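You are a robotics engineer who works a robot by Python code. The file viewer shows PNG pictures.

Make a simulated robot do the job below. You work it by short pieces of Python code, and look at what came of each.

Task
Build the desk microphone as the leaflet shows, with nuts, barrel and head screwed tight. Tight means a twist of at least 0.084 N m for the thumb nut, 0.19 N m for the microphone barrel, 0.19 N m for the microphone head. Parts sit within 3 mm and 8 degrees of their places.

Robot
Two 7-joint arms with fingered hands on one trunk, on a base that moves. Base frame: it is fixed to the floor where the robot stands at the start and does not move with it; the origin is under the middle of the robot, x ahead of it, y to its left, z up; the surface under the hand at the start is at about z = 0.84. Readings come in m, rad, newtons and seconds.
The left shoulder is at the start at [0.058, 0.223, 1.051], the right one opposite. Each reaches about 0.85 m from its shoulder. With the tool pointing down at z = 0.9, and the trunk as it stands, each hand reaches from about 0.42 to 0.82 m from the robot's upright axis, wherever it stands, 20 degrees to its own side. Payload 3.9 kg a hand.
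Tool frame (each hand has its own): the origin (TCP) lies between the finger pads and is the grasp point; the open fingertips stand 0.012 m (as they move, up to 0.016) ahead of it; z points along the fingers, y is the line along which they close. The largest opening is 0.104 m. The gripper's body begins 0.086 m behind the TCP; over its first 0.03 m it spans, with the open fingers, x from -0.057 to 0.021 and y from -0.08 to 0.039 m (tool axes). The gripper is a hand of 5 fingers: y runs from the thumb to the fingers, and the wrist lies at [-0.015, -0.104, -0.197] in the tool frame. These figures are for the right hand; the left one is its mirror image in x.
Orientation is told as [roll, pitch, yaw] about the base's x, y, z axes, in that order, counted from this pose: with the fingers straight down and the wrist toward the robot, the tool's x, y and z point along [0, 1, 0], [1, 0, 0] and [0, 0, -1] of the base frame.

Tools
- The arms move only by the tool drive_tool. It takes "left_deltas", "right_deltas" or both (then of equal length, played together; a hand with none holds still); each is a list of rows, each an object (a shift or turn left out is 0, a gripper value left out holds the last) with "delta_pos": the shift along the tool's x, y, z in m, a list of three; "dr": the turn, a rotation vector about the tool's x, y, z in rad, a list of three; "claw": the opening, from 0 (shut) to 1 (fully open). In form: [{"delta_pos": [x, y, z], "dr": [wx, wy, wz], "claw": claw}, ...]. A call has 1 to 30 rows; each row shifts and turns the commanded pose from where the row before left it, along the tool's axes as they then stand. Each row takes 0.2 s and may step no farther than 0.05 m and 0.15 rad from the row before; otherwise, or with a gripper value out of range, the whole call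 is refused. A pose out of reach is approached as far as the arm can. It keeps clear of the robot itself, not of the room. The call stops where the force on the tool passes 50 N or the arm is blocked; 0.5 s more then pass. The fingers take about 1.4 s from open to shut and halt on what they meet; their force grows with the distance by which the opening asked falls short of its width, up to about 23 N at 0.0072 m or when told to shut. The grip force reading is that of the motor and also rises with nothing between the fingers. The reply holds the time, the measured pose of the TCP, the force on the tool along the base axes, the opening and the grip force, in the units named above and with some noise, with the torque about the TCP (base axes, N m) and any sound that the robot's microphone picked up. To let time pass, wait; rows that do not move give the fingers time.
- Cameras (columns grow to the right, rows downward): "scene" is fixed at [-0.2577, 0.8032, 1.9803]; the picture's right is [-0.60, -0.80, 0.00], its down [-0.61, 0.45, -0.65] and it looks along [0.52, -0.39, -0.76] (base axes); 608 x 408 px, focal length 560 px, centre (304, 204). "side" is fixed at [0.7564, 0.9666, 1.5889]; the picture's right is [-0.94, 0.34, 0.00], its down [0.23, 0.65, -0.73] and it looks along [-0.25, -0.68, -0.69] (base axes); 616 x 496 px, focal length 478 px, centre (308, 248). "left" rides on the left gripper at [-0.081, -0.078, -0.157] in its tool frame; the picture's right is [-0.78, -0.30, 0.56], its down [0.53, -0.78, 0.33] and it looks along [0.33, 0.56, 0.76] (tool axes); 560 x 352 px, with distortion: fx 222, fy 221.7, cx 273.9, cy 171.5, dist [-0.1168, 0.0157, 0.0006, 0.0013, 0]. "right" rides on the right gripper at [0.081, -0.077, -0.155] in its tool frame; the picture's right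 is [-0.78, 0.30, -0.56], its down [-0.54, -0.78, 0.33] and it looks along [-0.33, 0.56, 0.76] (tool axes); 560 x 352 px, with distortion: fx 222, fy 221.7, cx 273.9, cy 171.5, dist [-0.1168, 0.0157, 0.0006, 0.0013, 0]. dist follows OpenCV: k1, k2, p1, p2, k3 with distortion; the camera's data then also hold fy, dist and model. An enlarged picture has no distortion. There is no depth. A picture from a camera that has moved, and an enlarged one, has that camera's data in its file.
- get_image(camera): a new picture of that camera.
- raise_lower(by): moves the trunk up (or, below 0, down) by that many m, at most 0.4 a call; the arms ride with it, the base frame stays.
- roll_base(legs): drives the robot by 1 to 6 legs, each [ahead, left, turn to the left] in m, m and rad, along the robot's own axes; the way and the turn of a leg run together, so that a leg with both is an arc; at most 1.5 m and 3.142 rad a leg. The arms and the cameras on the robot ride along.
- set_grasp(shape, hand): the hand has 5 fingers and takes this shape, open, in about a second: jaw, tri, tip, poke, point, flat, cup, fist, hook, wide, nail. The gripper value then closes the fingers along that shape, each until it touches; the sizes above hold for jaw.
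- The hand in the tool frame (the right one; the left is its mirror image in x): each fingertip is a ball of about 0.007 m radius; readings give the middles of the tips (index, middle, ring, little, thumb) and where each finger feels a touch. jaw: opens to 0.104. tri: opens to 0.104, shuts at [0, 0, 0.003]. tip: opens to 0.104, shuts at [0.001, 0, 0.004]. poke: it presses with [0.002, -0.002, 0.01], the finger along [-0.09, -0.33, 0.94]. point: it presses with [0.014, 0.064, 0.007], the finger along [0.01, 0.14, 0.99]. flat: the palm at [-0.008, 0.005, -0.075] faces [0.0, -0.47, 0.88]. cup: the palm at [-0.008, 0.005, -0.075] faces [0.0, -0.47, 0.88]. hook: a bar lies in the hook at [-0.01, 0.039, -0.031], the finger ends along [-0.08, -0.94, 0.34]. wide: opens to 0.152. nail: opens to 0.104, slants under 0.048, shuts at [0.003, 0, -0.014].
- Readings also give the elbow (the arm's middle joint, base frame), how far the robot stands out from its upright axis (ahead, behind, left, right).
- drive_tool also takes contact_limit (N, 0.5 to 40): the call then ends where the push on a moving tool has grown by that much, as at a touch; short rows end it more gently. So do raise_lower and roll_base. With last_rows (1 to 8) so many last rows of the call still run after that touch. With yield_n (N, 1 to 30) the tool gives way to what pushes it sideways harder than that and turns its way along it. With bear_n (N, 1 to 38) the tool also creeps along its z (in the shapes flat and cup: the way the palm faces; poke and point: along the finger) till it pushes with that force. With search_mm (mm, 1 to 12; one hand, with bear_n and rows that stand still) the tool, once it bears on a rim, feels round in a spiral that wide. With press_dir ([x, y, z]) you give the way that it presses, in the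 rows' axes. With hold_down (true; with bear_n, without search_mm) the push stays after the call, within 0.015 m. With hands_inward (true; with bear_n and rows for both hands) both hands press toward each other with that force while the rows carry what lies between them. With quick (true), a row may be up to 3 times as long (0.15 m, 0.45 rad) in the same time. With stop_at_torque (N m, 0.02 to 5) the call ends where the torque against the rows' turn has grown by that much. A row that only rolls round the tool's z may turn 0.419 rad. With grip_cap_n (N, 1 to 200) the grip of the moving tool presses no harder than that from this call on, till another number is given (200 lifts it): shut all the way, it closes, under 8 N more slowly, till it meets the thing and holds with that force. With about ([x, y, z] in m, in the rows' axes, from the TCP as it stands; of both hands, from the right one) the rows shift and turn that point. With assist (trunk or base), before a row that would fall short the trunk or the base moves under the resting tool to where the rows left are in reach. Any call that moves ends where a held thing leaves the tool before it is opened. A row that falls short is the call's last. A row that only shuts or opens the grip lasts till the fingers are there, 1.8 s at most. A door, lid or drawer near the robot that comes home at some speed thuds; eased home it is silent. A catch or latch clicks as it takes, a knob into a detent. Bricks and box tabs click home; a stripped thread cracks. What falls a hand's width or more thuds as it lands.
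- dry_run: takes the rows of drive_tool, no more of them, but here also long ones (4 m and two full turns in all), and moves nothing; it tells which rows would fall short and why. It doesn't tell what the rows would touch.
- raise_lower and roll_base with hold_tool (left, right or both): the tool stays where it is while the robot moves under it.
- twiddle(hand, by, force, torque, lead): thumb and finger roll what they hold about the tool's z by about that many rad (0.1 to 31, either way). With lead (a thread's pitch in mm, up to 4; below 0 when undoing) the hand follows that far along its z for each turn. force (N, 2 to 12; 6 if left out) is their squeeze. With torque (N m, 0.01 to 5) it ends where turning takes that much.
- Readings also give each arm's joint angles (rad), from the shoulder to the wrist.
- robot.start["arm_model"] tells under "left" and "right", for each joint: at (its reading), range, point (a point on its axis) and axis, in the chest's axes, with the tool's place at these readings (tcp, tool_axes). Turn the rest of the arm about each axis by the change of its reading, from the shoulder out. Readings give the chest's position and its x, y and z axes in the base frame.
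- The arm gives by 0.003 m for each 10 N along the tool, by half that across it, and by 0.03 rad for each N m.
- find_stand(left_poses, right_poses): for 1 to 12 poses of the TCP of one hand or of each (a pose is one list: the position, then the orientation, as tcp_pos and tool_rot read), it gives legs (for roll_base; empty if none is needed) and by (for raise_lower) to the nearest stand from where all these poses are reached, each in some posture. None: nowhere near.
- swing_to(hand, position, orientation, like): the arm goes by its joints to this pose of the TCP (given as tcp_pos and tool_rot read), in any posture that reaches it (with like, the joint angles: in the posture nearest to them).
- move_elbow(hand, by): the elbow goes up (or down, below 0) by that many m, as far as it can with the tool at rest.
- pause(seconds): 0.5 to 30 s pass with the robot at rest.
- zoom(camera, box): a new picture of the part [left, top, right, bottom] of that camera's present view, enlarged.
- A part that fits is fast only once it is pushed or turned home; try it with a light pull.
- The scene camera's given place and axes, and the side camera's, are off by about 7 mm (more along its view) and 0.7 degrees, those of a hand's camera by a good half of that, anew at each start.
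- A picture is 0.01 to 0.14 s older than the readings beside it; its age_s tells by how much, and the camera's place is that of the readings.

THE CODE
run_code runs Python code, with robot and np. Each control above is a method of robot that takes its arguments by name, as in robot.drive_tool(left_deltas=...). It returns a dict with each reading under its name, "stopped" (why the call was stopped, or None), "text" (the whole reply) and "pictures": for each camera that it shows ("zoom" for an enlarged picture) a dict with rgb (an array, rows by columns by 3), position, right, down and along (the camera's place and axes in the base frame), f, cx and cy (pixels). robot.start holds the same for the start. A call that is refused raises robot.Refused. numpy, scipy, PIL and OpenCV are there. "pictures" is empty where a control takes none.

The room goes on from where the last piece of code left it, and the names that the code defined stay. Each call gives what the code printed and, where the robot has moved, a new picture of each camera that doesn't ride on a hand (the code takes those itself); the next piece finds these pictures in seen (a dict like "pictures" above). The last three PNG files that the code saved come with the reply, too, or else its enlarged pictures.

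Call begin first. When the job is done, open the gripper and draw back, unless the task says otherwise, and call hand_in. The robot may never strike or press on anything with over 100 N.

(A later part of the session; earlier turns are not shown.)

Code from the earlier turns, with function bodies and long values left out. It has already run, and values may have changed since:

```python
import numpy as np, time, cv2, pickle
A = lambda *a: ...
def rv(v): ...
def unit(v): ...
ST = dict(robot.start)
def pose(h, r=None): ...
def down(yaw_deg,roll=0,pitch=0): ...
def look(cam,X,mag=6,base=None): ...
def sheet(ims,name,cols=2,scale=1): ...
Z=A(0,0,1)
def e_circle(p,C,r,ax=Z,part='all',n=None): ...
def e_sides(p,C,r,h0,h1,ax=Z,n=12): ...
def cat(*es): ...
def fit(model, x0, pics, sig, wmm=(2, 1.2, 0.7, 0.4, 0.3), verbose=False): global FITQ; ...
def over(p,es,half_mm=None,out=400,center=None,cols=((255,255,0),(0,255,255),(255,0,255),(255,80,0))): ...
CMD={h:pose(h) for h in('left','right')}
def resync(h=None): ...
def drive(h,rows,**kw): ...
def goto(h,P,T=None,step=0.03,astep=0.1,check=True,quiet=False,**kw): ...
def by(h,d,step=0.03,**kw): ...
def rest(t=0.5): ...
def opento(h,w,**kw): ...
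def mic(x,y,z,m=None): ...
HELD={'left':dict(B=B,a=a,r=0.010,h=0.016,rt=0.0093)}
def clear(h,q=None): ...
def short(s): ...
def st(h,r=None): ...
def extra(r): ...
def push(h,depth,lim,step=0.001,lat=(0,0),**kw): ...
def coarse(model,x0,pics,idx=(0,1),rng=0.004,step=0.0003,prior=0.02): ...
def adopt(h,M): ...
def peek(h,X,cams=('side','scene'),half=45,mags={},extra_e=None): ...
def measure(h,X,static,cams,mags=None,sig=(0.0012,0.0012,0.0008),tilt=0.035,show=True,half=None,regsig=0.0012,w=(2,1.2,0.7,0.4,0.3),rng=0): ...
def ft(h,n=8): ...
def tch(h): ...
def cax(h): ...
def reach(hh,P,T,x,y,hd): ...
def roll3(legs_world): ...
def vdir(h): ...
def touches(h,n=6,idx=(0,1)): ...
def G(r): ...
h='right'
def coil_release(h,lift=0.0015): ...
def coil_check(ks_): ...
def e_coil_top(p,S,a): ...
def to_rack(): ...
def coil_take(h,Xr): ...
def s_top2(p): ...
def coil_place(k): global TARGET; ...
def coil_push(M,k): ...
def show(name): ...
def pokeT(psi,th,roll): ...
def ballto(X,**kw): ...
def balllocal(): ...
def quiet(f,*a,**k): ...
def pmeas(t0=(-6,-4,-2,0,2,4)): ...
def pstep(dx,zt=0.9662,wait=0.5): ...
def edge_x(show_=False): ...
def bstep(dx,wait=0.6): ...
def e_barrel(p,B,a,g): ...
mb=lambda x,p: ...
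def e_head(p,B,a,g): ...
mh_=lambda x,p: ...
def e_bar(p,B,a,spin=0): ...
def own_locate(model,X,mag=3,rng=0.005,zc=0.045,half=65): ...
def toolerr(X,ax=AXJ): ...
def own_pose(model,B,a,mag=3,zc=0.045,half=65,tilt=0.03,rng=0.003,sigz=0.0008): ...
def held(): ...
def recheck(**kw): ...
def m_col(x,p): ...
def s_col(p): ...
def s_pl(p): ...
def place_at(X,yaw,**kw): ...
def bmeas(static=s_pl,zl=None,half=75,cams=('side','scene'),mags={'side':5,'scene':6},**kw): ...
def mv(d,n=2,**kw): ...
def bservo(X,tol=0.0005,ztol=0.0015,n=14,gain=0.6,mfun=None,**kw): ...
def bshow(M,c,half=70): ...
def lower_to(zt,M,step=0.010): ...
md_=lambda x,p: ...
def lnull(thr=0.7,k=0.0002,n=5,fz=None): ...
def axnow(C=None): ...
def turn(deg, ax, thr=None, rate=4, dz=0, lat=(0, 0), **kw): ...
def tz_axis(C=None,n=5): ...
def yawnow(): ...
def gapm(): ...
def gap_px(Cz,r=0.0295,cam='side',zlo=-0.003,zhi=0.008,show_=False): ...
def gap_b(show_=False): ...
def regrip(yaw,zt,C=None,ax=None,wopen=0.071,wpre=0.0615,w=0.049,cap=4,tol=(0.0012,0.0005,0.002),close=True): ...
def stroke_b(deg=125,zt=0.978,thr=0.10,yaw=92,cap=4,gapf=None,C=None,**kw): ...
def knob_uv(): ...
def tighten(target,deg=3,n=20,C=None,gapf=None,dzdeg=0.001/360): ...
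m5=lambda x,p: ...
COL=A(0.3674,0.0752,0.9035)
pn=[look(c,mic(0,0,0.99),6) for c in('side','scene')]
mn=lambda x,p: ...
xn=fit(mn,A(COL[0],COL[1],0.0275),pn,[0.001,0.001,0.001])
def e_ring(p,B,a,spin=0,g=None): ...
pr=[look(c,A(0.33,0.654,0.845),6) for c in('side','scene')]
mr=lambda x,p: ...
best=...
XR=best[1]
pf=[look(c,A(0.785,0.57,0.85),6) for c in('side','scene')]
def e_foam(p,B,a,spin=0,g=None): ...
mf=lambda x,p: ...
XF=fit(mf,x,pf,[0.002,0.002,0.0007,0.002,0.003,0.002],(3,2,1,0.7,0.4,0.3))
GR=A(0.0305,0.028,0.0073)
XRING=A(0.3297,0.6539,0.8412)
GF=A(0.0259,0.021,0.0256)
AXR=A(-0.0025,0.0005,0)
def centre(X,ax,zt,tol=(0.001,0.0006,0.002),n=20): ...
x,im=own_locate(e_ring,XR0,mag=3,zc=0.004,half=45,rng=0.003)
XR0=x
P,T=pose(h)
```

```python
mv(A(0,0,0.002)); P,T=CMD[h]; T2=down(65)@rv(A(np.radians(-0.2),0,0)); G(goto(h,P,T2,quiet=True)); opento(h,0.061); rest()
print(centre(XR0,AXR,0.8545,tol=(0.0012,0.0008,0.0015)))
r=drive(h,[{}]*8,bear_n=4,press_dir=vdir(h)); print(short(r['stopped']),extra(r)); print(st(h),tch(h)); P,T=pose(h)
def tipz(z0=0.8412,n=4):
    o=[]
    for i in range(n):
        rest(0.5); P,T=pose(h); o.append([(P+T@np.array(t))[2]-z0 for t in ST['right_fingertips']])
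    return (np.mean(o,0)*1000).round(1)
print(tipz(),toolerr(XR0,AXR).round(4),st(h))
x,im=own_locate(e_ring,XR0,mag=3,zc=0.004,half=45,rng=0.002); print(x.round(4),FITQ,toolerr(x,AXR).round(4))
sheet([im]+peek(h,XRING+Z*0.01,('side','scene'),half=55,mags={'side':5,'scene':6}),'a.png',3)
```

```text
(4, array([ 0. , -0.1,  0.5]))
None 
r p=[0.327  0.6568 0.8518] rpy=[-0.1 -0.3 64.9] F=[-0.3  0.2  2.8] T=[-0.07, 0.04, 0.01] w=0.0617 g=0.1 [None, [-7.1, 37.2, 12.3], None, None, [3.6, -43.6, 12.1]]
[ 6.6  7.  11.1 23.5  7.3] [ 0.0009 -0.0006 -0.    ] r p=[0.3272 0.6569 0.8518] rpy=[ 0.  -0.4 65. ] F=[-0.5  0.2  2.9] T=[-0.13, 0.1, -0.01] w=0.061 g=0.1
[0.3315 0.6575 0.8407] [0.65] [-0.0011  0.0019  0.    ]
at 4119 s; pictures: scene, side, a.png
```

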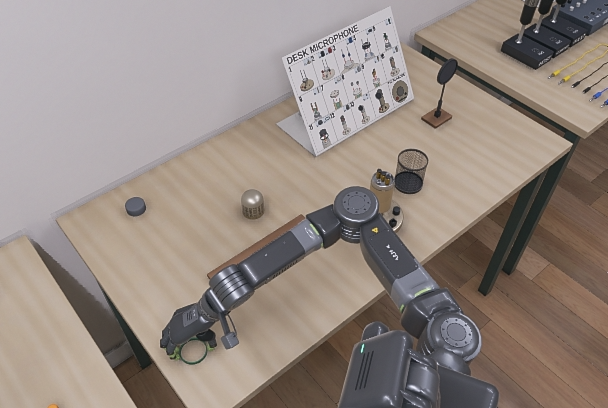

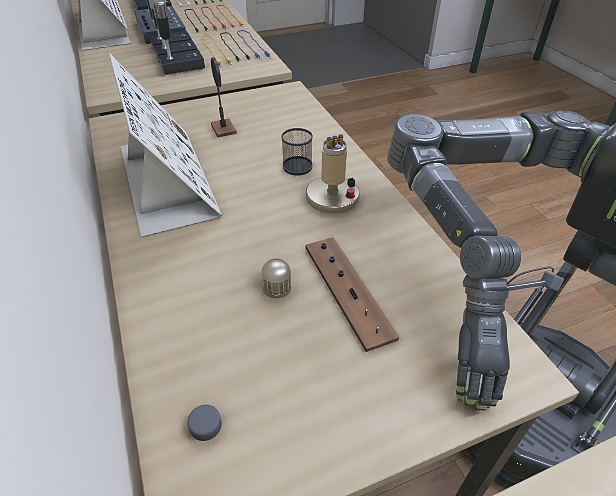

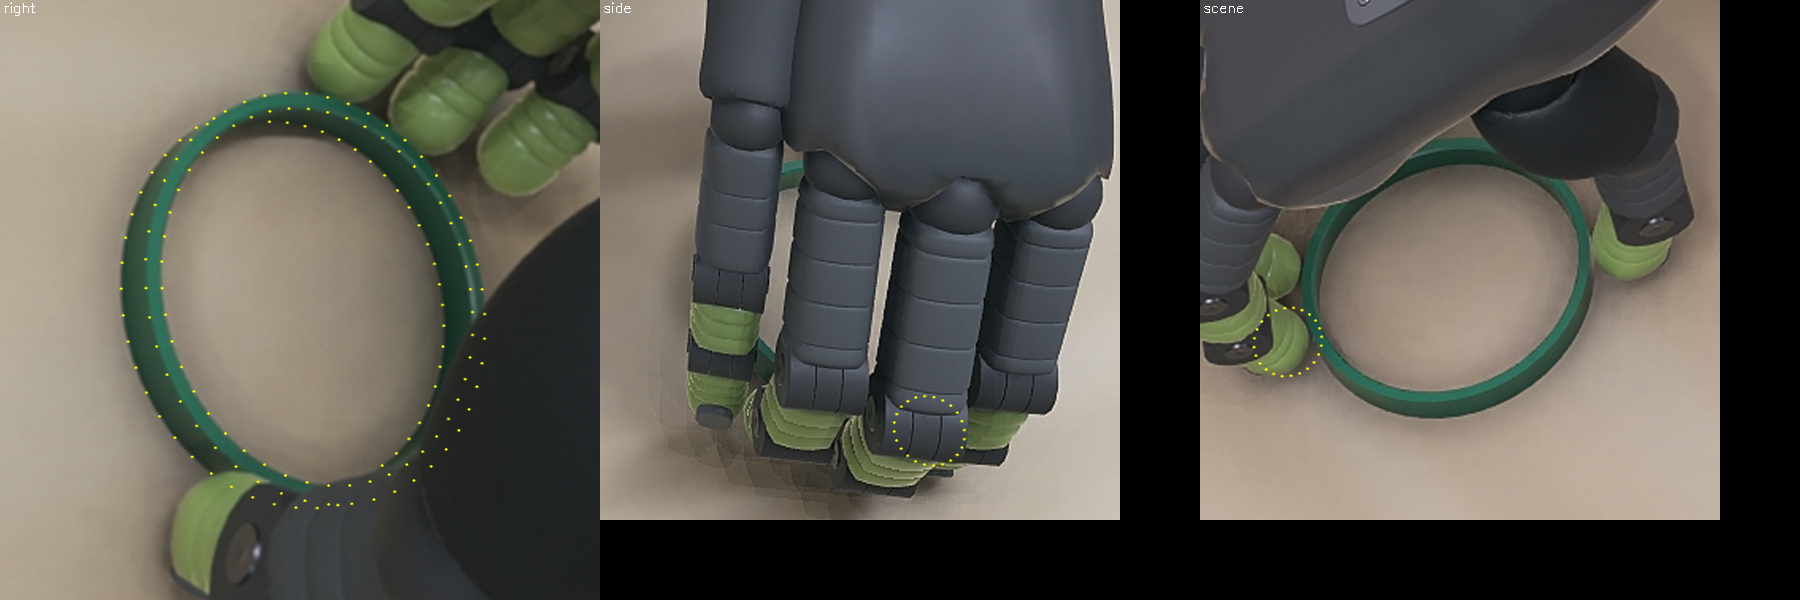

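```python
XR0=x.copy()
c=0.052/0.104
r=drive(h,[{'claw':c}]+[{}]*6,bear_n=4,press_dir=vdir(h),grip_cap_n=3); print(short(r['stopped']),extra(r)); print(st(h),tch(h))
x,im0=own_locate(e_ring,XR0,mag=3,zc=0.004,half=45,rng=0.003); print(x.round(4),FITQ,toolerr(x,AXR).round(4))
P,T=pose(h); HELD[h]=dict(B=T.T@(x-P),a=T.T@Z,r=0.0305,h=0.0073,model=e_ring); print(HELD[h]['B'].round(4))
resync(h); mv(A(0,0,0.010),n=6); rest(); print(st(h),tch(h))
im1=recheck(zc=0.004,half=45,sigz=0.001,tilt=0.05); rest(3); print(st(h),tch(h)); im2=recheck(zc=0.004,half=45,sigz=0.001,tilt=0.05)
sheet([im0,im1,im2]+peek(h,XRING+Z*0.015,('side','scene'),half=55,mags={'side':5,'scene':6}),'a.png',3)
```

```text
None 
r p=[0.3268 0.6565 0.8519] rpy=[ 0.1 -0.1 65. ] F=[-0.  -0.6  4.2] T=[-0.07, 0.04, 0.04] w=0.0565 g=3.4 [[6.2, 30.0, 5.2], [-7.4, 33.0, 9.4], None, None, [0.9, -37.4, 8.6]]
[0.3311 0.6564 0.8404] [0.59] [-0.0015  0.0012 -0.    ]
[-0.004   0.0017  0.0115]
r p=[0.3269 0.6603 0.8609] rpy=[ 0.1 -0.2 64.9] F=[ 0.3 -0.3 -0.3] T=[0.0, 0.04, -0.02] w=0.0562 g=3.3 [[5.2, 30.0, 3.4], [-9.4, 29.6, 4.0], None, None, [-1.2, -29.2, 4.4]]
in hand: shift [-1.6 -1.5  0.5] tilt change [-0.   0.1  0. ] [0.56]
r p=[0.3269 0.6603 0.8608] rpy=[ 0.1 -0.2 64.9] F=[-0.   0.1 -0. ] T=[0.01, -0.01, 0.02] w=0.0558 g=3.8 [[4.6, 28.5, 4.3], [-10.0, 29.5, 4.0], None, None, [-1.6, -30.0, 3.9]]
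in hand: shift [-0.5  0.   0.2] tilt change [ 0.1 -0.1 -0. ] [0.58]
at 4126 s; pictures: scene, side, a.png
```

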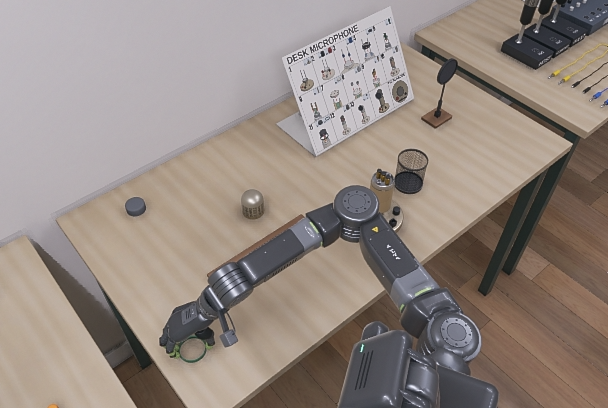

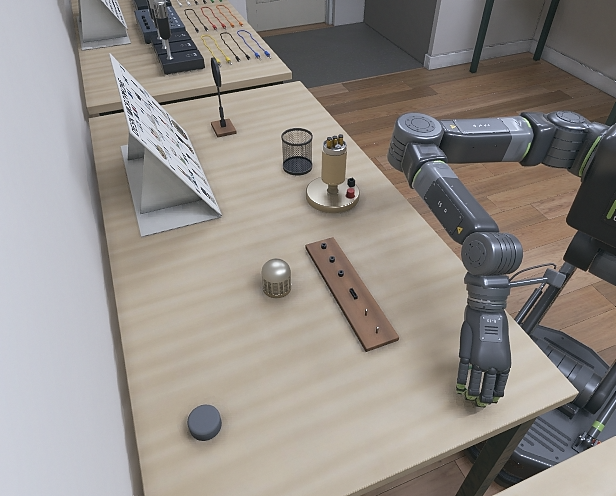

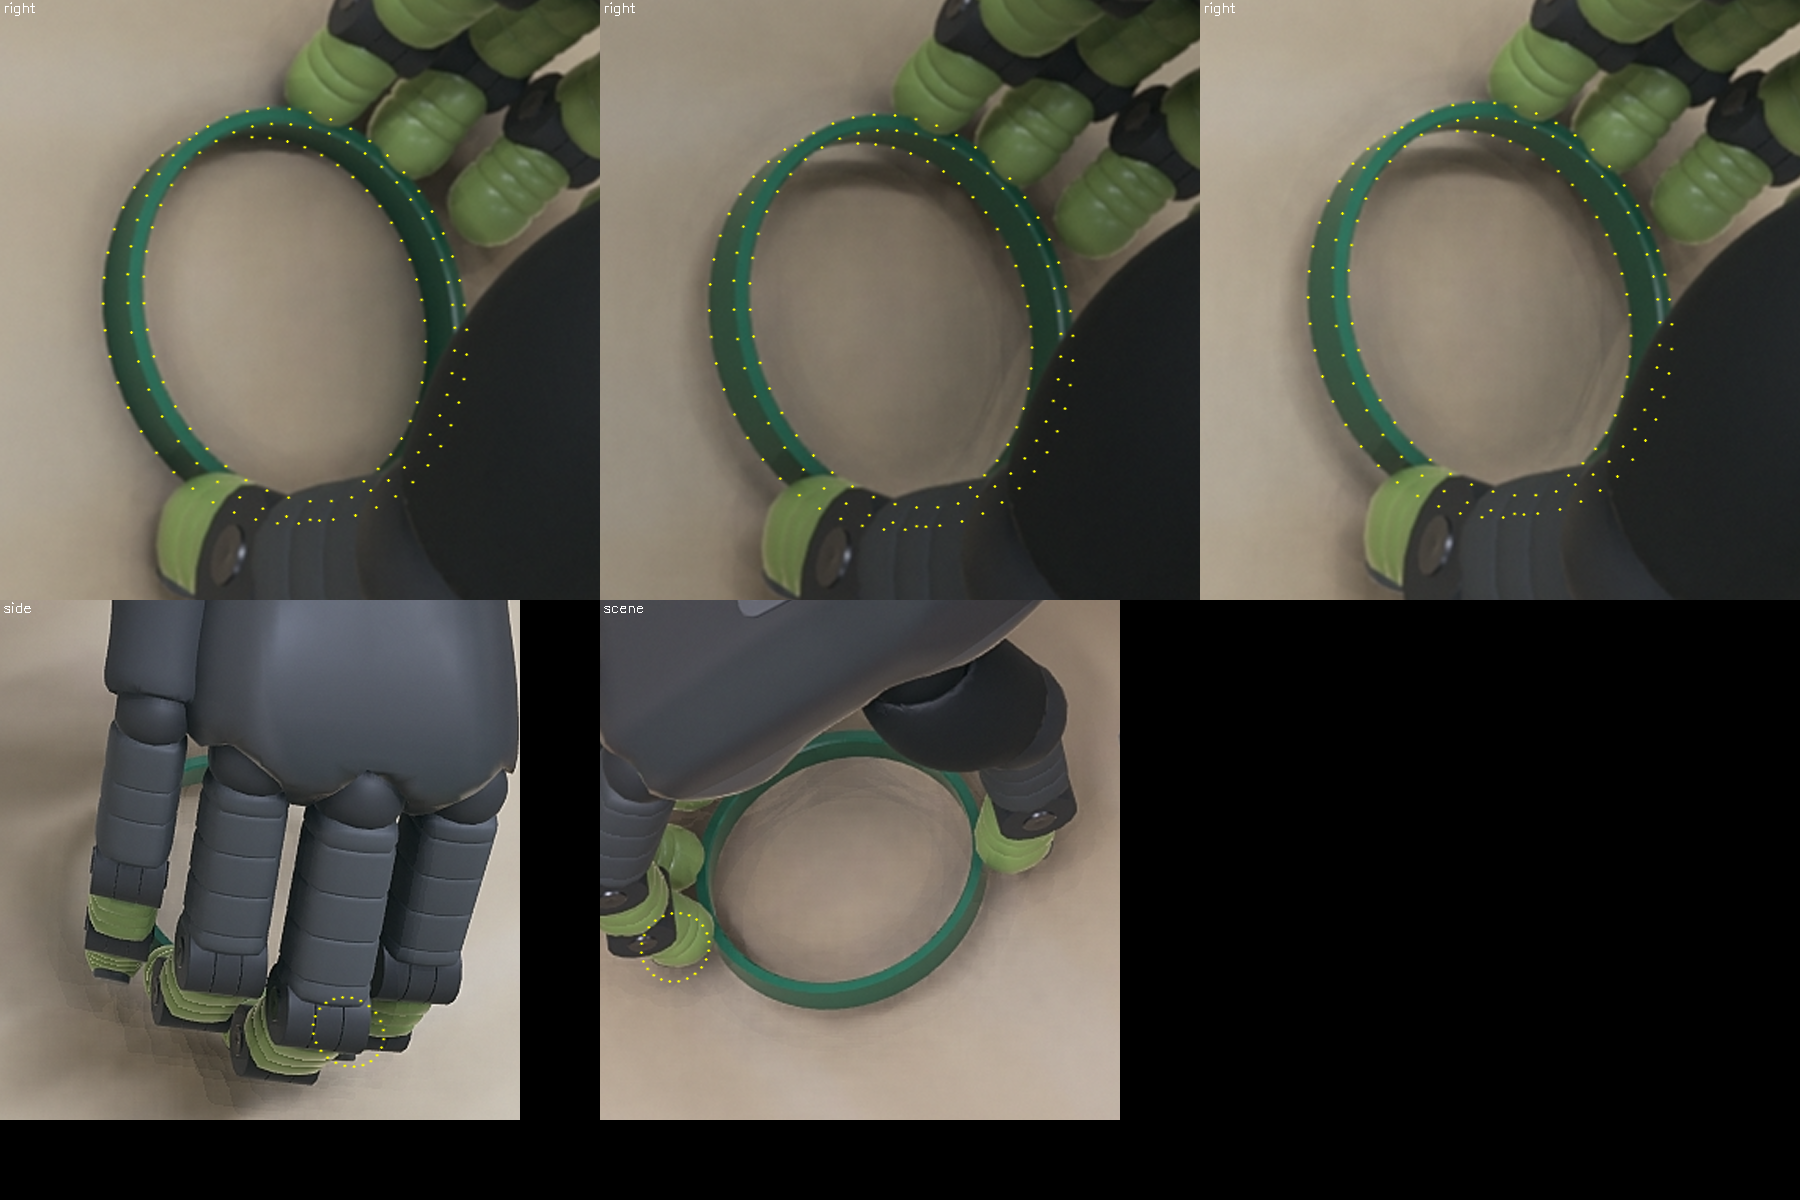

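```python
rest(15); print(st(h)); print(np.round(touches(h,6,(0,1,4)),1) if True else '')
im1=recheck(zc=0.004,half=45,sigz=0.001,tilt=0.05); print(HELD[h]['B'].round(4),np.degrees(HELD[h]['a']).round(1))
sheet([im1],'a.png',1)
```

```text
r p=[0.3269 0.6603 0.8608] rpy=[ 0.1 -0.2 64.9] F=[ 0.  0. -0.] T=[0.03, 0.02, -0.01] w=0.0556 g=2.8
[[ 0.  0.  0.]
 [-0.  0.  0.]
 [-0. -0.  0.]]
in hand: shift [-0.2  0.2  0.1] tilt change [0.4 0.7 0. ] [0.55]
[-0.0063  0.0004  0.0122] [  0.6   0.8 -57.3]
at 4142 s; pictures: scene, side, a.png
```

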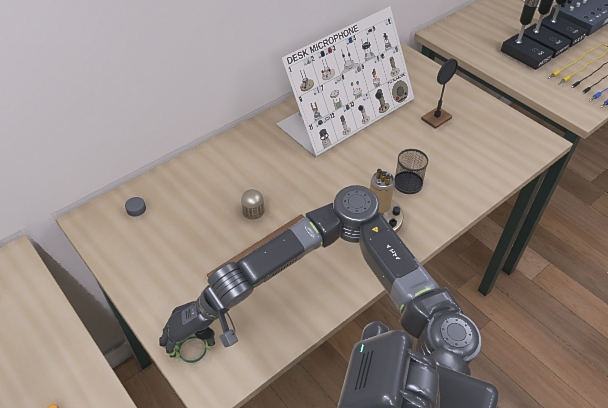

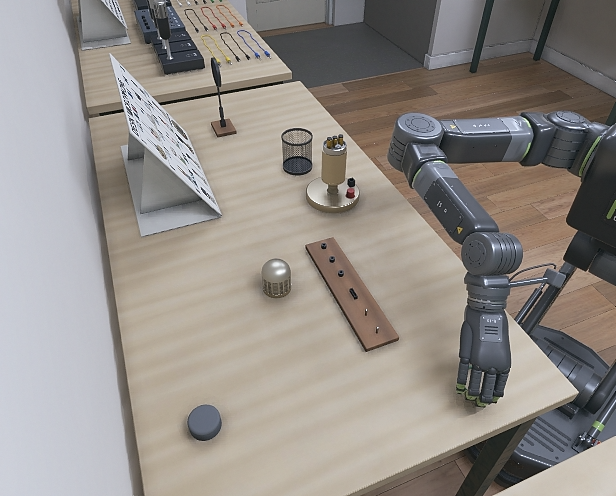

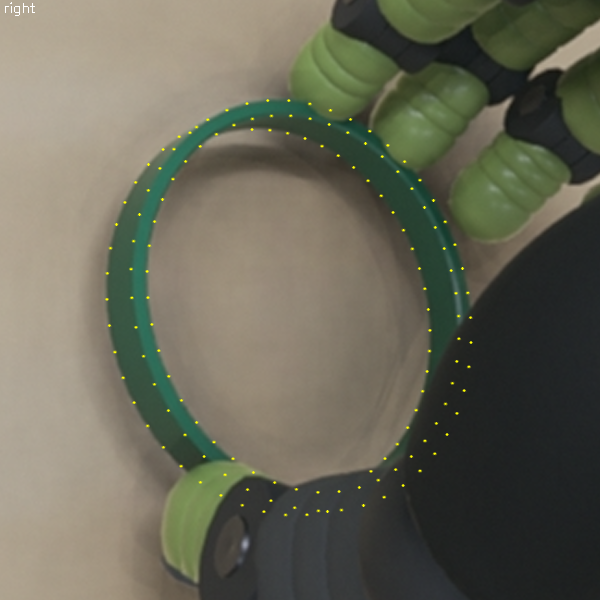

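```python
G(by(h,A(0,0,0.04),step=0.008)); G(goto(h,A(0.34,0.64,1.075),down(55),step=0.02,astep=0.05)); print(tch(h))
r=roll3([(-0.175,0.085,0.0)]); resync(); print(st(h),tch(h))
im1=recheck(zc=0.004,half=45,sigz=0.001,tilt=0.05); print(HELD[h]['B'].round(4),np.degrees(HELD[h]['a'][:2]).round(1))
NECK=A(0.3675,0.0751,0.9815)
place_at(NECK+Z*0.07,25,step=0.015,astep=0.05); place_at(NECK+Z*0.042,25,step=0.006); rest()
def s_neck(p): return cat(e_sides(p,NECK,0.0275,0.003,0.011,Z,6),e_circle(p,NECK,0.0295,Z,'near'),e_sides(p,NECK,0.0295,-0.05,-0.004,Z,12),e_circle(p,COL-Z*0.0051,0.0295,Z,'near'))
def s_neck2(p): return cat(s_neck(p),e_circle(p,NECK+Z*0.014,0.0254,Z,'near'))
def rmeas(static=s_neck2,zl=0.975,mags={'side':5,'scene':6},**kw):
    M=measure(h,A(NECK[0],NECK[1],zl),static,('side','scene'),mags,half=60,**kw)
    print('B-neck',((M['B']-NECK)*1000).round(1),'tilt',np.degrees(M['a'][:2]).round(1),M['q'],M['regq'],M['reg']); return M
M=rmeas(rng=0.003,tilt=0.05); bshow(M,A(NECK[0],NECK[1],1.0),half=55)
```

```text
r p=[0.3272 0.6575 0.9003] rpy=[ 0.1 -0.2 64.9] F=[ 0.4 -0.5  0.2] T=[-0.02, 0.01, 0.01] w=0.0556 g=3.2 
r p=[0.3406 0.6396 1.0728] rpy=[-0.1  0.  55.1] F=[ 0.4  0.6 -0.4] T=[0.04, -0.01, -0.04] w=0.0556 g=2.7 
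[[4.8, 29.3, 3.9], [-11.2, 31.0, 4.2], None, None, [-2.3, -30.0, 2.2]]
base [-0.1799, 0.0928, -0.001] None 
r p=[ 0.3758 -0.0014  1.0726] rpy=[-0.1 -0.1 29.3] F=[ 0.1 -0.1 -0. ] T=[-0.03, 0.02, -0.01] w=0.0556 g=3.1 [[4.6, 29.6, 4.1], [-10.1, 29.6, 3.9], None, None, [-2.5, -28.9, 2.8]]
in hand: shift [ 1.8  2.7 -0.8] tilt change [ 0.2 -0.8 -0. ] [0.52]
[-0.0044  0.0032  0.0114] [0.8 0. ]
r p=[0.3624 0.079  1.0635] rpy=[ 0.7 -0.3 25.2] F=[ 0.3 -0.5 -0.5] T=[0.0, 0.0, -0.02] w=0.0556 g=3.1 
r p=[0.3612 0.0772 1.0352] rpy=[ 1.1  0.  25.1] F=[ 0.4 -0.6  0.5] T=[-0.01, 0.02, -0.01] w=0.0556 g=3.3 
B-neck [-2.8 -0.4 43.5] tilt [ 1.2 -0.4] [0.45, 0.68] [0.93, 0.86] [[-0.1, -0.4, -0.2], [-0.0, -0.0, -0.3]]
at 4156 s; pictures: scene, side, a.png
```

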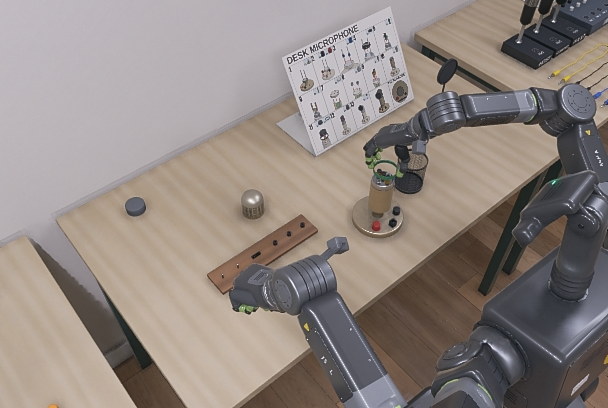

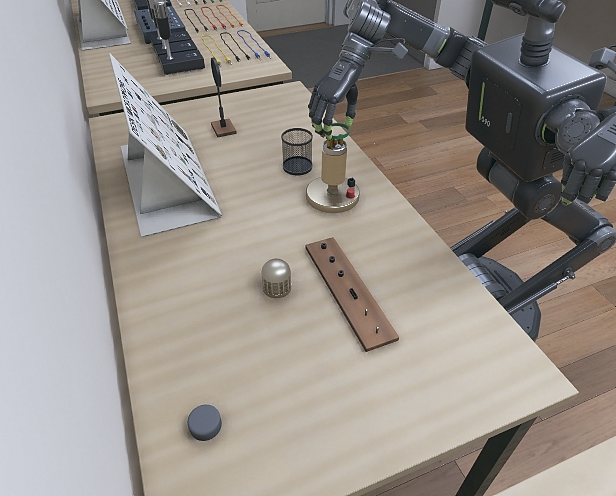

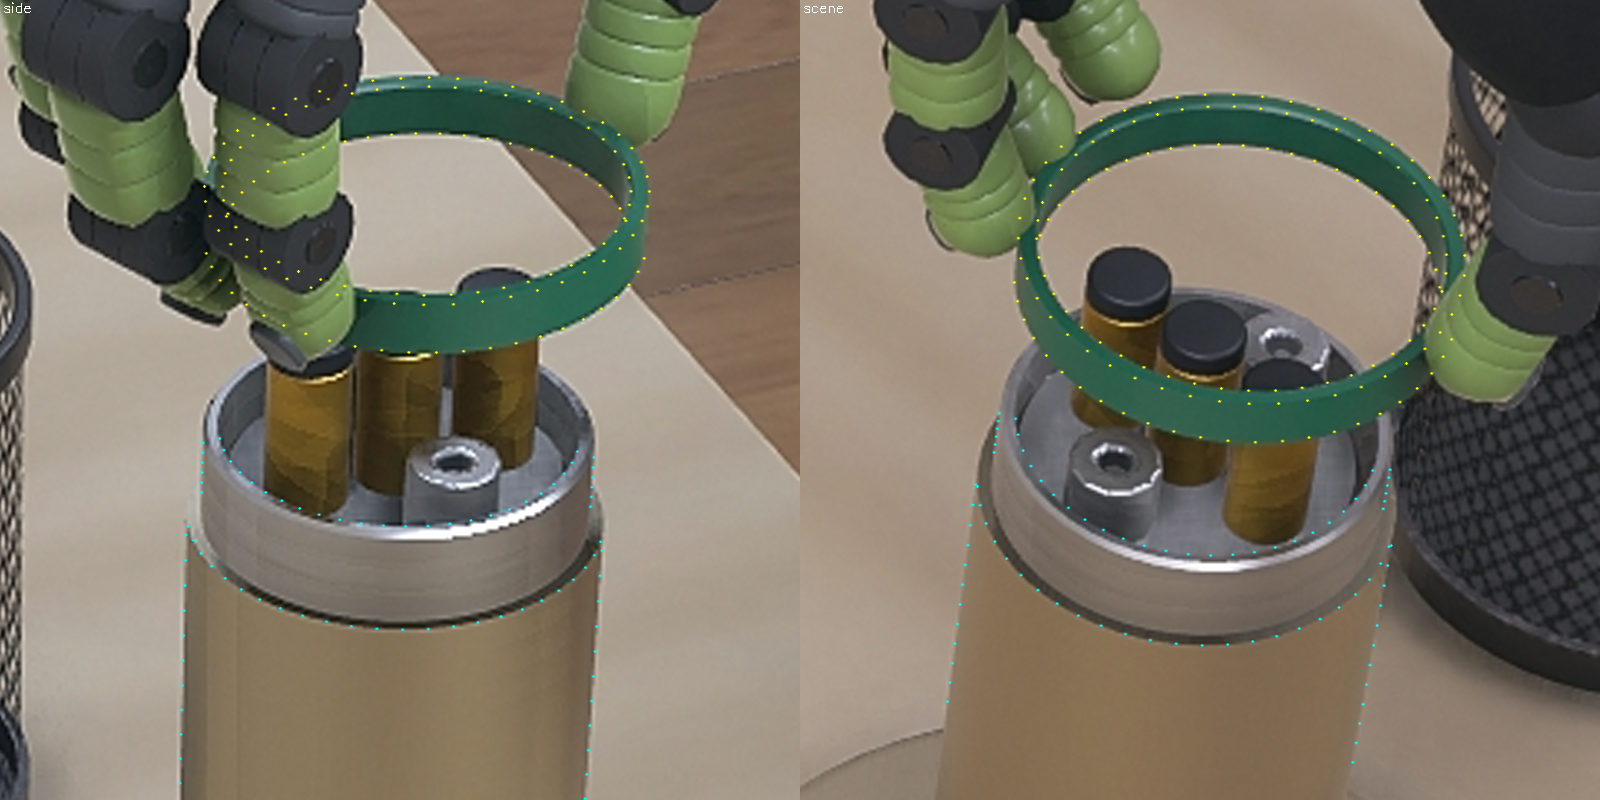

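```python
adopt(h,M); place_at(NECK+Z*0.040,25,step=0.004,quiet=True); rest(); M=rmeas(tilt=0.04); adopt(h,M)
place_at(NECK+Z*0.021,25,step=0.003,contact_limit=1.5)
M=bservo(NECK+Z*0.0172,tol=0.00035,ztol=0.001,gain=0.4,n=25,mfun=rmeas,static=s_neck); print(st(h)); bshow(M,A(NECK[0],NECK[1],0.995),half=50)
```

```text
B-neck [-1.  -0.2 40.1] tilt [0.  0.1] [0.46, 0.73] [0.93, 0.83] [[-0.1, -0.4, -0.2], [-0.0, -0.0, -0.3]]
r p=[0.3629 0.0819 1.0133] rpy=[ 0.1 -1.  25. ] F=[-0.1  0.1  0. ] T=[0.01, -0.02, 0.02] w=0.0556 g=3.1 
B-neck [-1.   2.8 21.2] tilt [-0.3  0.1] [0.47, 0.7] [0.93, 0.8] [[0.0, -0.0, 0.1], [-0.0, -0.1, -0.3]]
B-neck [-0.8  0.2 19.1] tilt [-0.4 -2. ] [0.3, 0.31] [0.9, 0.79] [[0.0, -0.0, 0.1], [-0.0, -0.0, -0.3]]
B-neck [-0.3 -0.4 17.8] tilt [-0.5  0.1] [0.2, 0.31] [0.88, 0.79] [[0.0, -0.0, 0.1], [-0.0, -0.1, -0.3]]
B-neck [ 0.1 -1.4 17. ] tilt [-1.2  0.6] [0.22, 0.33] [0.89, 0.8] [[0.0, -0.0, 0.1], [-0.0, -0.1, -0.3]]
B-neck [-0.   1.9 17.6] tilt [-0.1  0.1] [0.44, 0.71] [0.87, 0.79] [[0.0, -0.0, 0.1], [-0.0, -0.0, -0.3]]
B-neck [-0.7  1.2 16.5] tilt [-0.2  0.1] [0.41, 0.72] [0.86, 0.79] [[0.0, -0.0, 0.1], [-0.0, -0.1, -0.3]]
B-neck [-0.7  1.3 16.5] tilt [-0.2  0. ] [0.41, 0.72] [0.86, 0.8] [[0.0, -0.0, 0.1], [-0.0, -0.0, -0.3]]
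B-neck [ 0.4  0.9 17.4] tilt [-0.2  0. ] [0.43, 0.72] [0.88, 0.78] [[0.0, -0.0, 0.1], [-0.0, -0.0, -0.3]]
B-neck [-0.  -2.2 18.7] tilt [-1.  -0.3] [0.22, 0.31] [0.88, 0.82] [[0.0, -0.1, 0.1], [-0.0, -0.0, -0.2]]
B-neck [-0.6 -1.4 16.7] tilt [-0.2 -2. ] [0.29, 0.31] [0.89, 0.8] [[0.0, -0.0, 0.1], [-0.0, -0.0, -0.3]]
B-neck [-0.4  0.1 17.5] tilt [-1.7  0.2] [0.2, 0.26] [0.86, 0.79] [[0.0, -0.0, 0.1], [-0.0, -0.0, -0.3]]
B-neck [ 0.9  1.8 16.7] tilt [-0.2  0. ] [0.44, 0.74] [0.86, 0.78] [[0.0, -0.0, 0.1], [-0.0, -0.1, -0.3]]
B-neck [ 0.5  1.2 16.7] tilt [-0.2  0. ] [0.39, 0.73] [0.87, 0.79] [[0.0, -0.0, 0.1], [-0.0, -0.1, -0.3]]
B-neck [ 0.1  0.6 16.8] tilt [-0.2  0. ] [0.44, 0.72] [0.89, 0.79] [[0.0, -0.0, 0.1], [-0.0, -0.0, -0.3]]
B-neck [ 0.4 -1.  17.1] tilt [-0.3 -2.1] [0.3, 0.36] [0.89, 0.8] [[0.0, -0.1, 0.1], [-0.0, -0.0, -0.3]]
B-neck [ 0.8 -1.  17.9] tilt [ 0.1 -2.2] [0.29, 0.42] [0.92, 0.8] [[0.0, -0.1, 0.1], [-0.0, -0.0, -0.2]]
B-neck [-0.1  0.4 17.9] tilt [-0.7 -1.1] [0.28, 0.5] [0.89, 0.79] [[0.0, -0.0, 0.1], [-0.0, -0.1, -0.3]]
B-neck [-0.   0.3 17.8] tilt [-0.7 -1. ] [0.28, 0.5] [0.89, 0.81] [[0.0, -0.0, 0.1], [-0.0, -0.1, -0.3]]
r p=[0.3644 0.0792 1.0091] rpy=[ 0.1 -1.  25. ] F=[-0.   0.1  0.3] T=[-0.01, -0.01, 0.03] w=0.0556 g=3.4
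at 4182 s; pictures: scene, side, a.png
```

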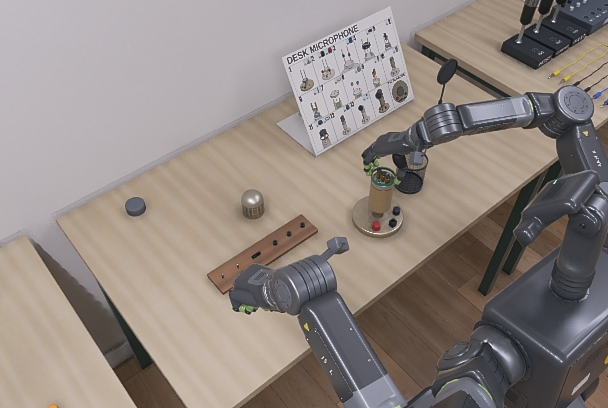

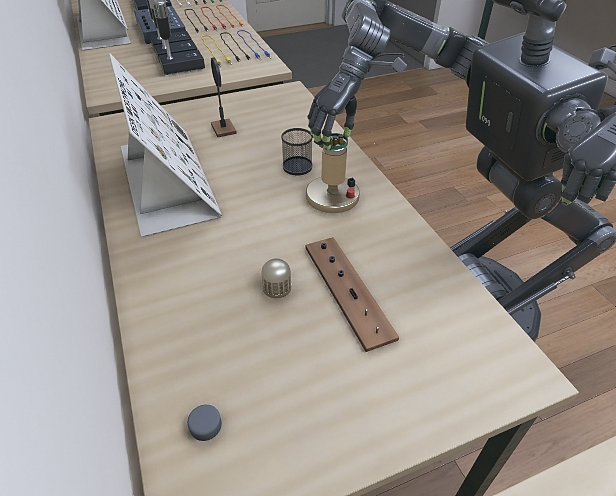

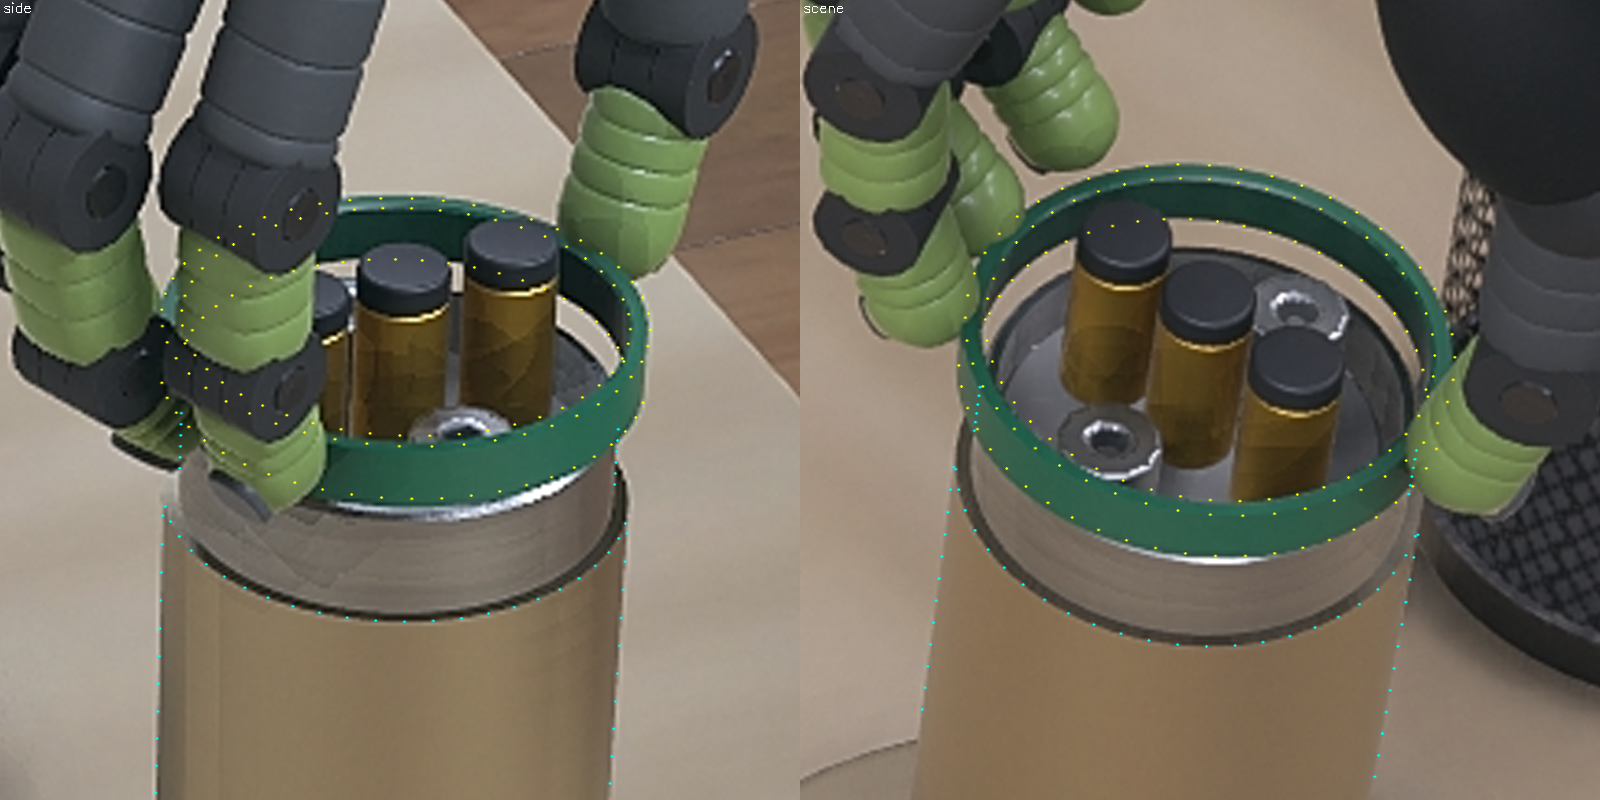

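```python
def rmeas2(**kw):
    best=None
    for k in range(3):
        M=quiet(rmeas,rng=0.003,tilt=0.015,**kw)
        if best is None or sum(M['q'])>sum(best['q']): best=M
        if M['q'][1]>0.62: break
        rest()
    M=best; print('B-neck',((M['B']-NECK)*1000).round(1),'tilt',np.degrees(M['a'][:2]).round(1),M['q'],'tcp',(pose(h)[0]*1000).round(1)); return M
M=bservo(NECK+Z*0.0168,tol=0.00035,ztol=0.001,gain=0.35,n=25,mfun=rmeas2,static=s_neck); print(st(h)); bshow(M,A(NECK[0],NECK[1],0.995),half=50)
```

```text
B-neck [ 0.1  0.5 17.6] tilt [-0.1  0.1] [0.42, 0.69] tcp [ 364.4   79.2 1009.1]
B-neck [-0.2  0.  17.4] tilt [-0.1  0. ] [0.42, 0.71] tcp [ 364.3   78.5 1008.5]
r p=[0.3643 0.0785 1.0085] rpy=[ 0.1 -1.  25. ] F=[ 0.2  0.3 -0.4] T=[0.0, 0.03, 0.03] w=0.0556 g=2.4
at 4184 s; pictures: scene, side, a.png
```

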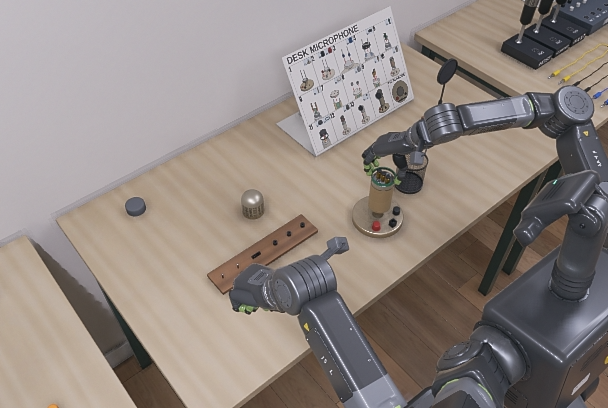

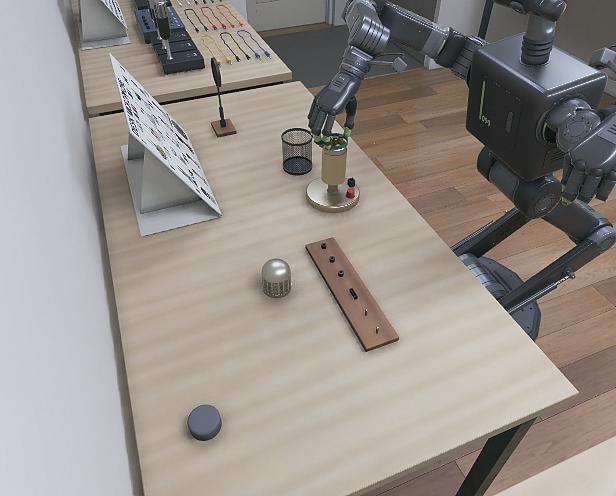

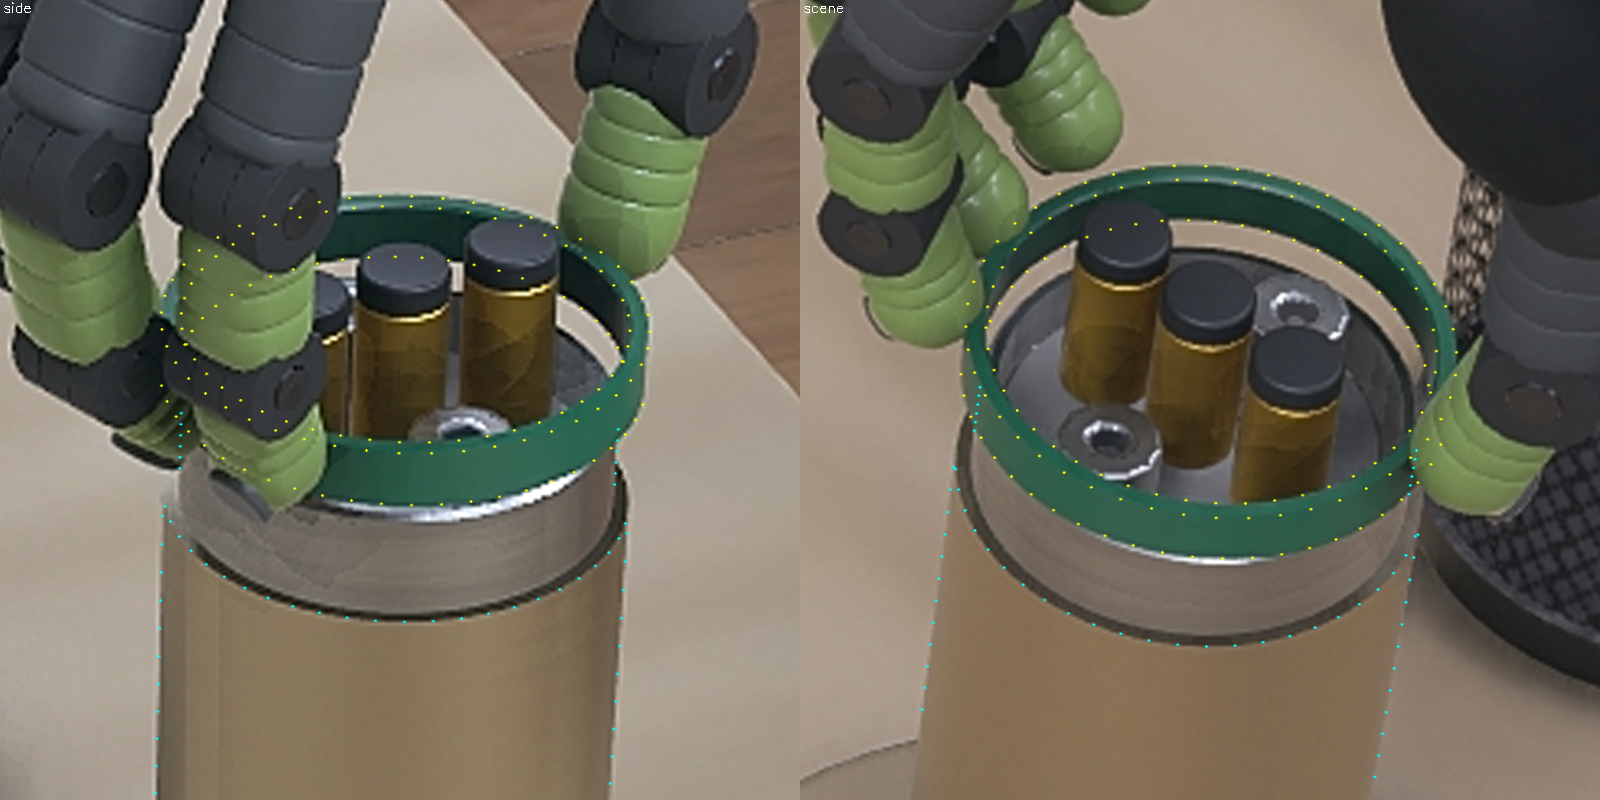

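```python
s=push(h,0.007,1.2,step=0.001); M=rmeas2(static=s_neck); print(ft(h,4)[0].round(2),tch(h)); bshow(M,A(NECK[0],NECK[1],0.995),half=50)
```

```text
r p=[0.364  0.0778 1.0018] rpy=[ 0.1 -1.  25. ] F=[0.5 0.  0.2] T=[-0.02, -0.04, 0.01] w=0.0556 g=2.7 | None 
B-neck [ 0.3 -0.7 10. ] tilt [ 0.1 -0. ] [0.37, 0.65] tcp [ 364.    77.8 1001.8]
[-0.03 -0.11 -0.16] [[4.7, 30.2, 4.1], [-10.1, 30.0, 3.5], None, None, [-2.1, -28.9, 3.1]]
at 4188 s; pictures: scene, side, a.png
```

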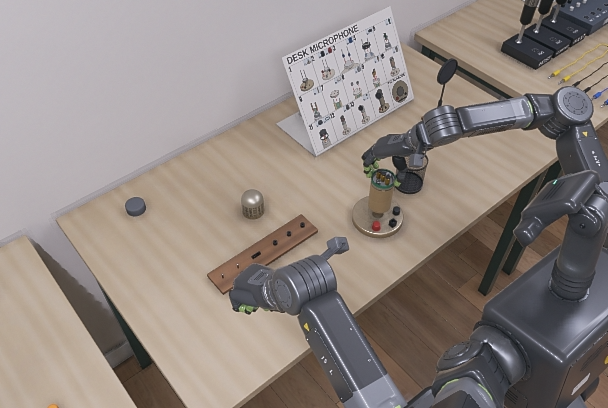

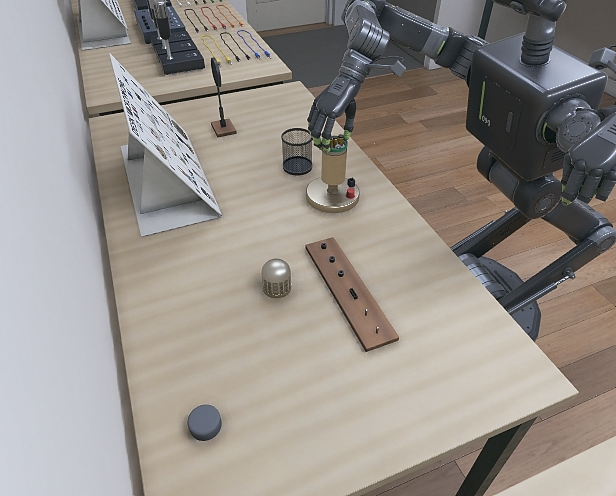

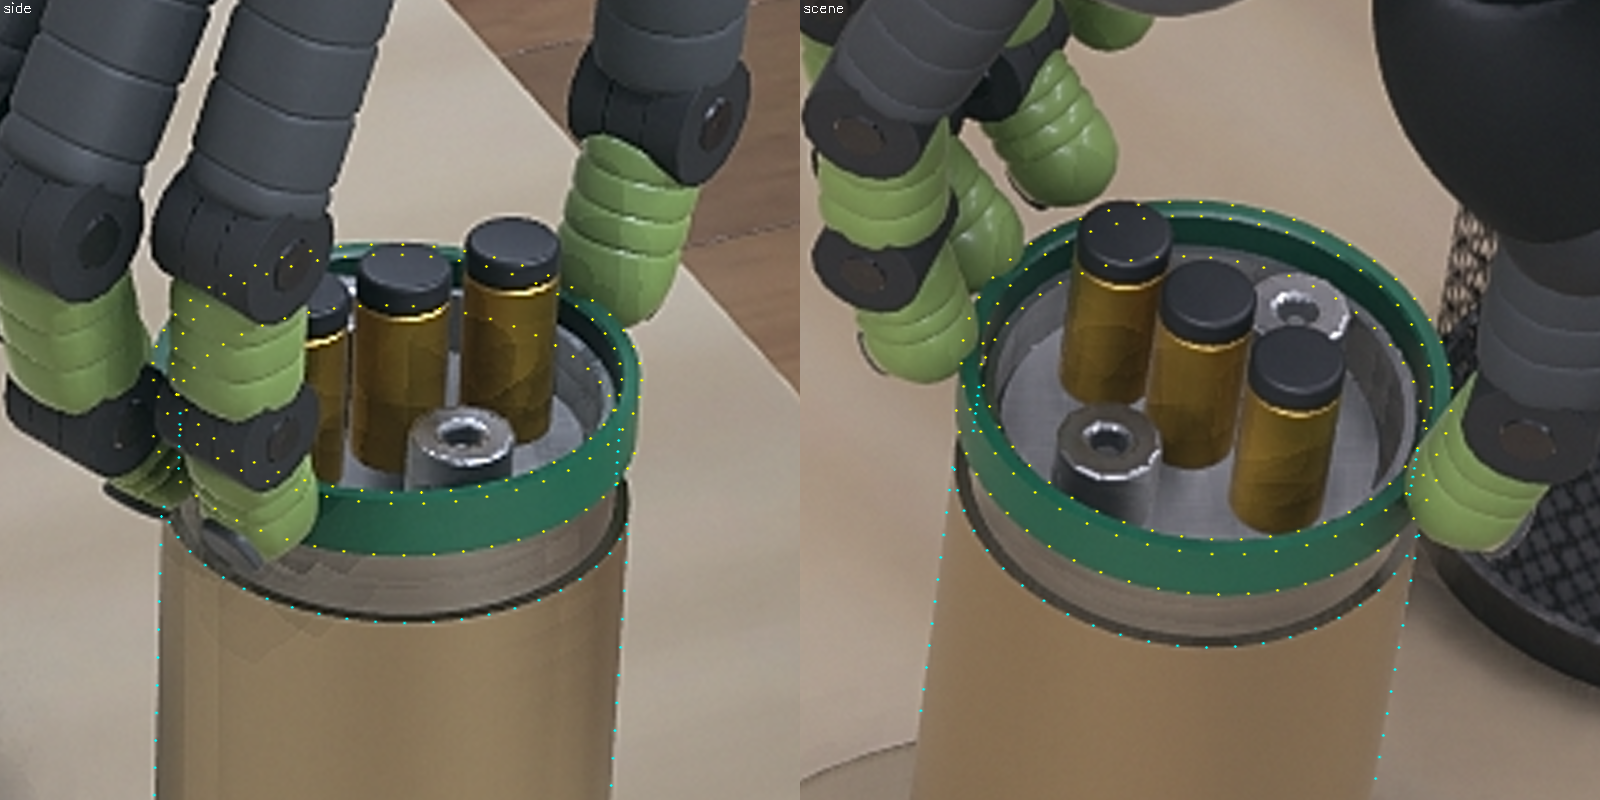

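```python
s=push(h,0.0105,1.3,step=0.001,lat=(-0.0001,0.0003)); M=rmeas2(static=s_neck); print(ft(h,4)[0].round(2),tch(h))
if M['B'][2]-NECK[2]<0.003:
    opento(h,0.072); rest(); G(by(h,A(0,0,0.06),step=0.008,contact_limit=2)); G(by(h,A(0,-0.05,0.07),step=0.02))
    pn=[look(c,mic(0,0,0.99),6) for c in('side','scene')]
    mr2=lambda x,p:cat(e_circle(p,x[:3],0.0305,unit(A(x[3],x[4],1)),'near'),e_circle(p,x[:3]+0.0073*unit(A(x[3],x[4],1)),0.0305,unit(A(x[3],x[4],1)),'near'),e_sides(p,x[:3],0.0305,0.001,0.006,Z,4))
    x=fit(mr2,A(*NECK,0,0),pn,[0.001,0.001,0.002,0.03,0.03]); print(((x[:3]-NECK)*1000).round(1),np.degrees(x[3:]).round(1),FITQ)
    sheet([over(p,[mr2(x,p)],45,800,center=mic(0,0,0.99)) for p in pn],'a.png',2)
else: bshow(M,A(NECK[0],NECK[1],0.995),half=50)
```

```text
r p=[0.3638 0.0786 0.9909] rpy=[ 0.1 -1.  25. ] F=[ 0.  -0.   0.7] T=[0.06, -0.02, 0.01] w=0.0556 g=3.3 | stopped in row 11 (right hand): touch 
B-neck [-1.   0.   0.3] tilt [ 0.3 -0.2] [0.38, 0.55] tcp [363.8  78.5 990.9]
[ 0.04 -0.12  0.36] [[5.4, 29.8, 4.0], [-9.6, 30.1, 4.0], None, None, [-2.7, -28.9, 3.1]]
r p=[0.3643 0.0786 1.0525] rpy=[ 0.1 -1.  25. ] F=[-0.8  0.  -0.2] T=[-0.01, -0.01, 0.01] w=0.0723 g=0.1 
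r p=[0.3651 0.0272 1.1212] rpy=[ 0.2 -1.  25. ] F=[-0.8  0.1 -0.3] T=[0.0, 0.01, -0.01] w=0.0723 g=0.0 
[-0.7 -0.2 -0.1] [ 0.  -0.6] [0.6, 0.84]
at 4201 s; pictures: scene, side, a.png
```

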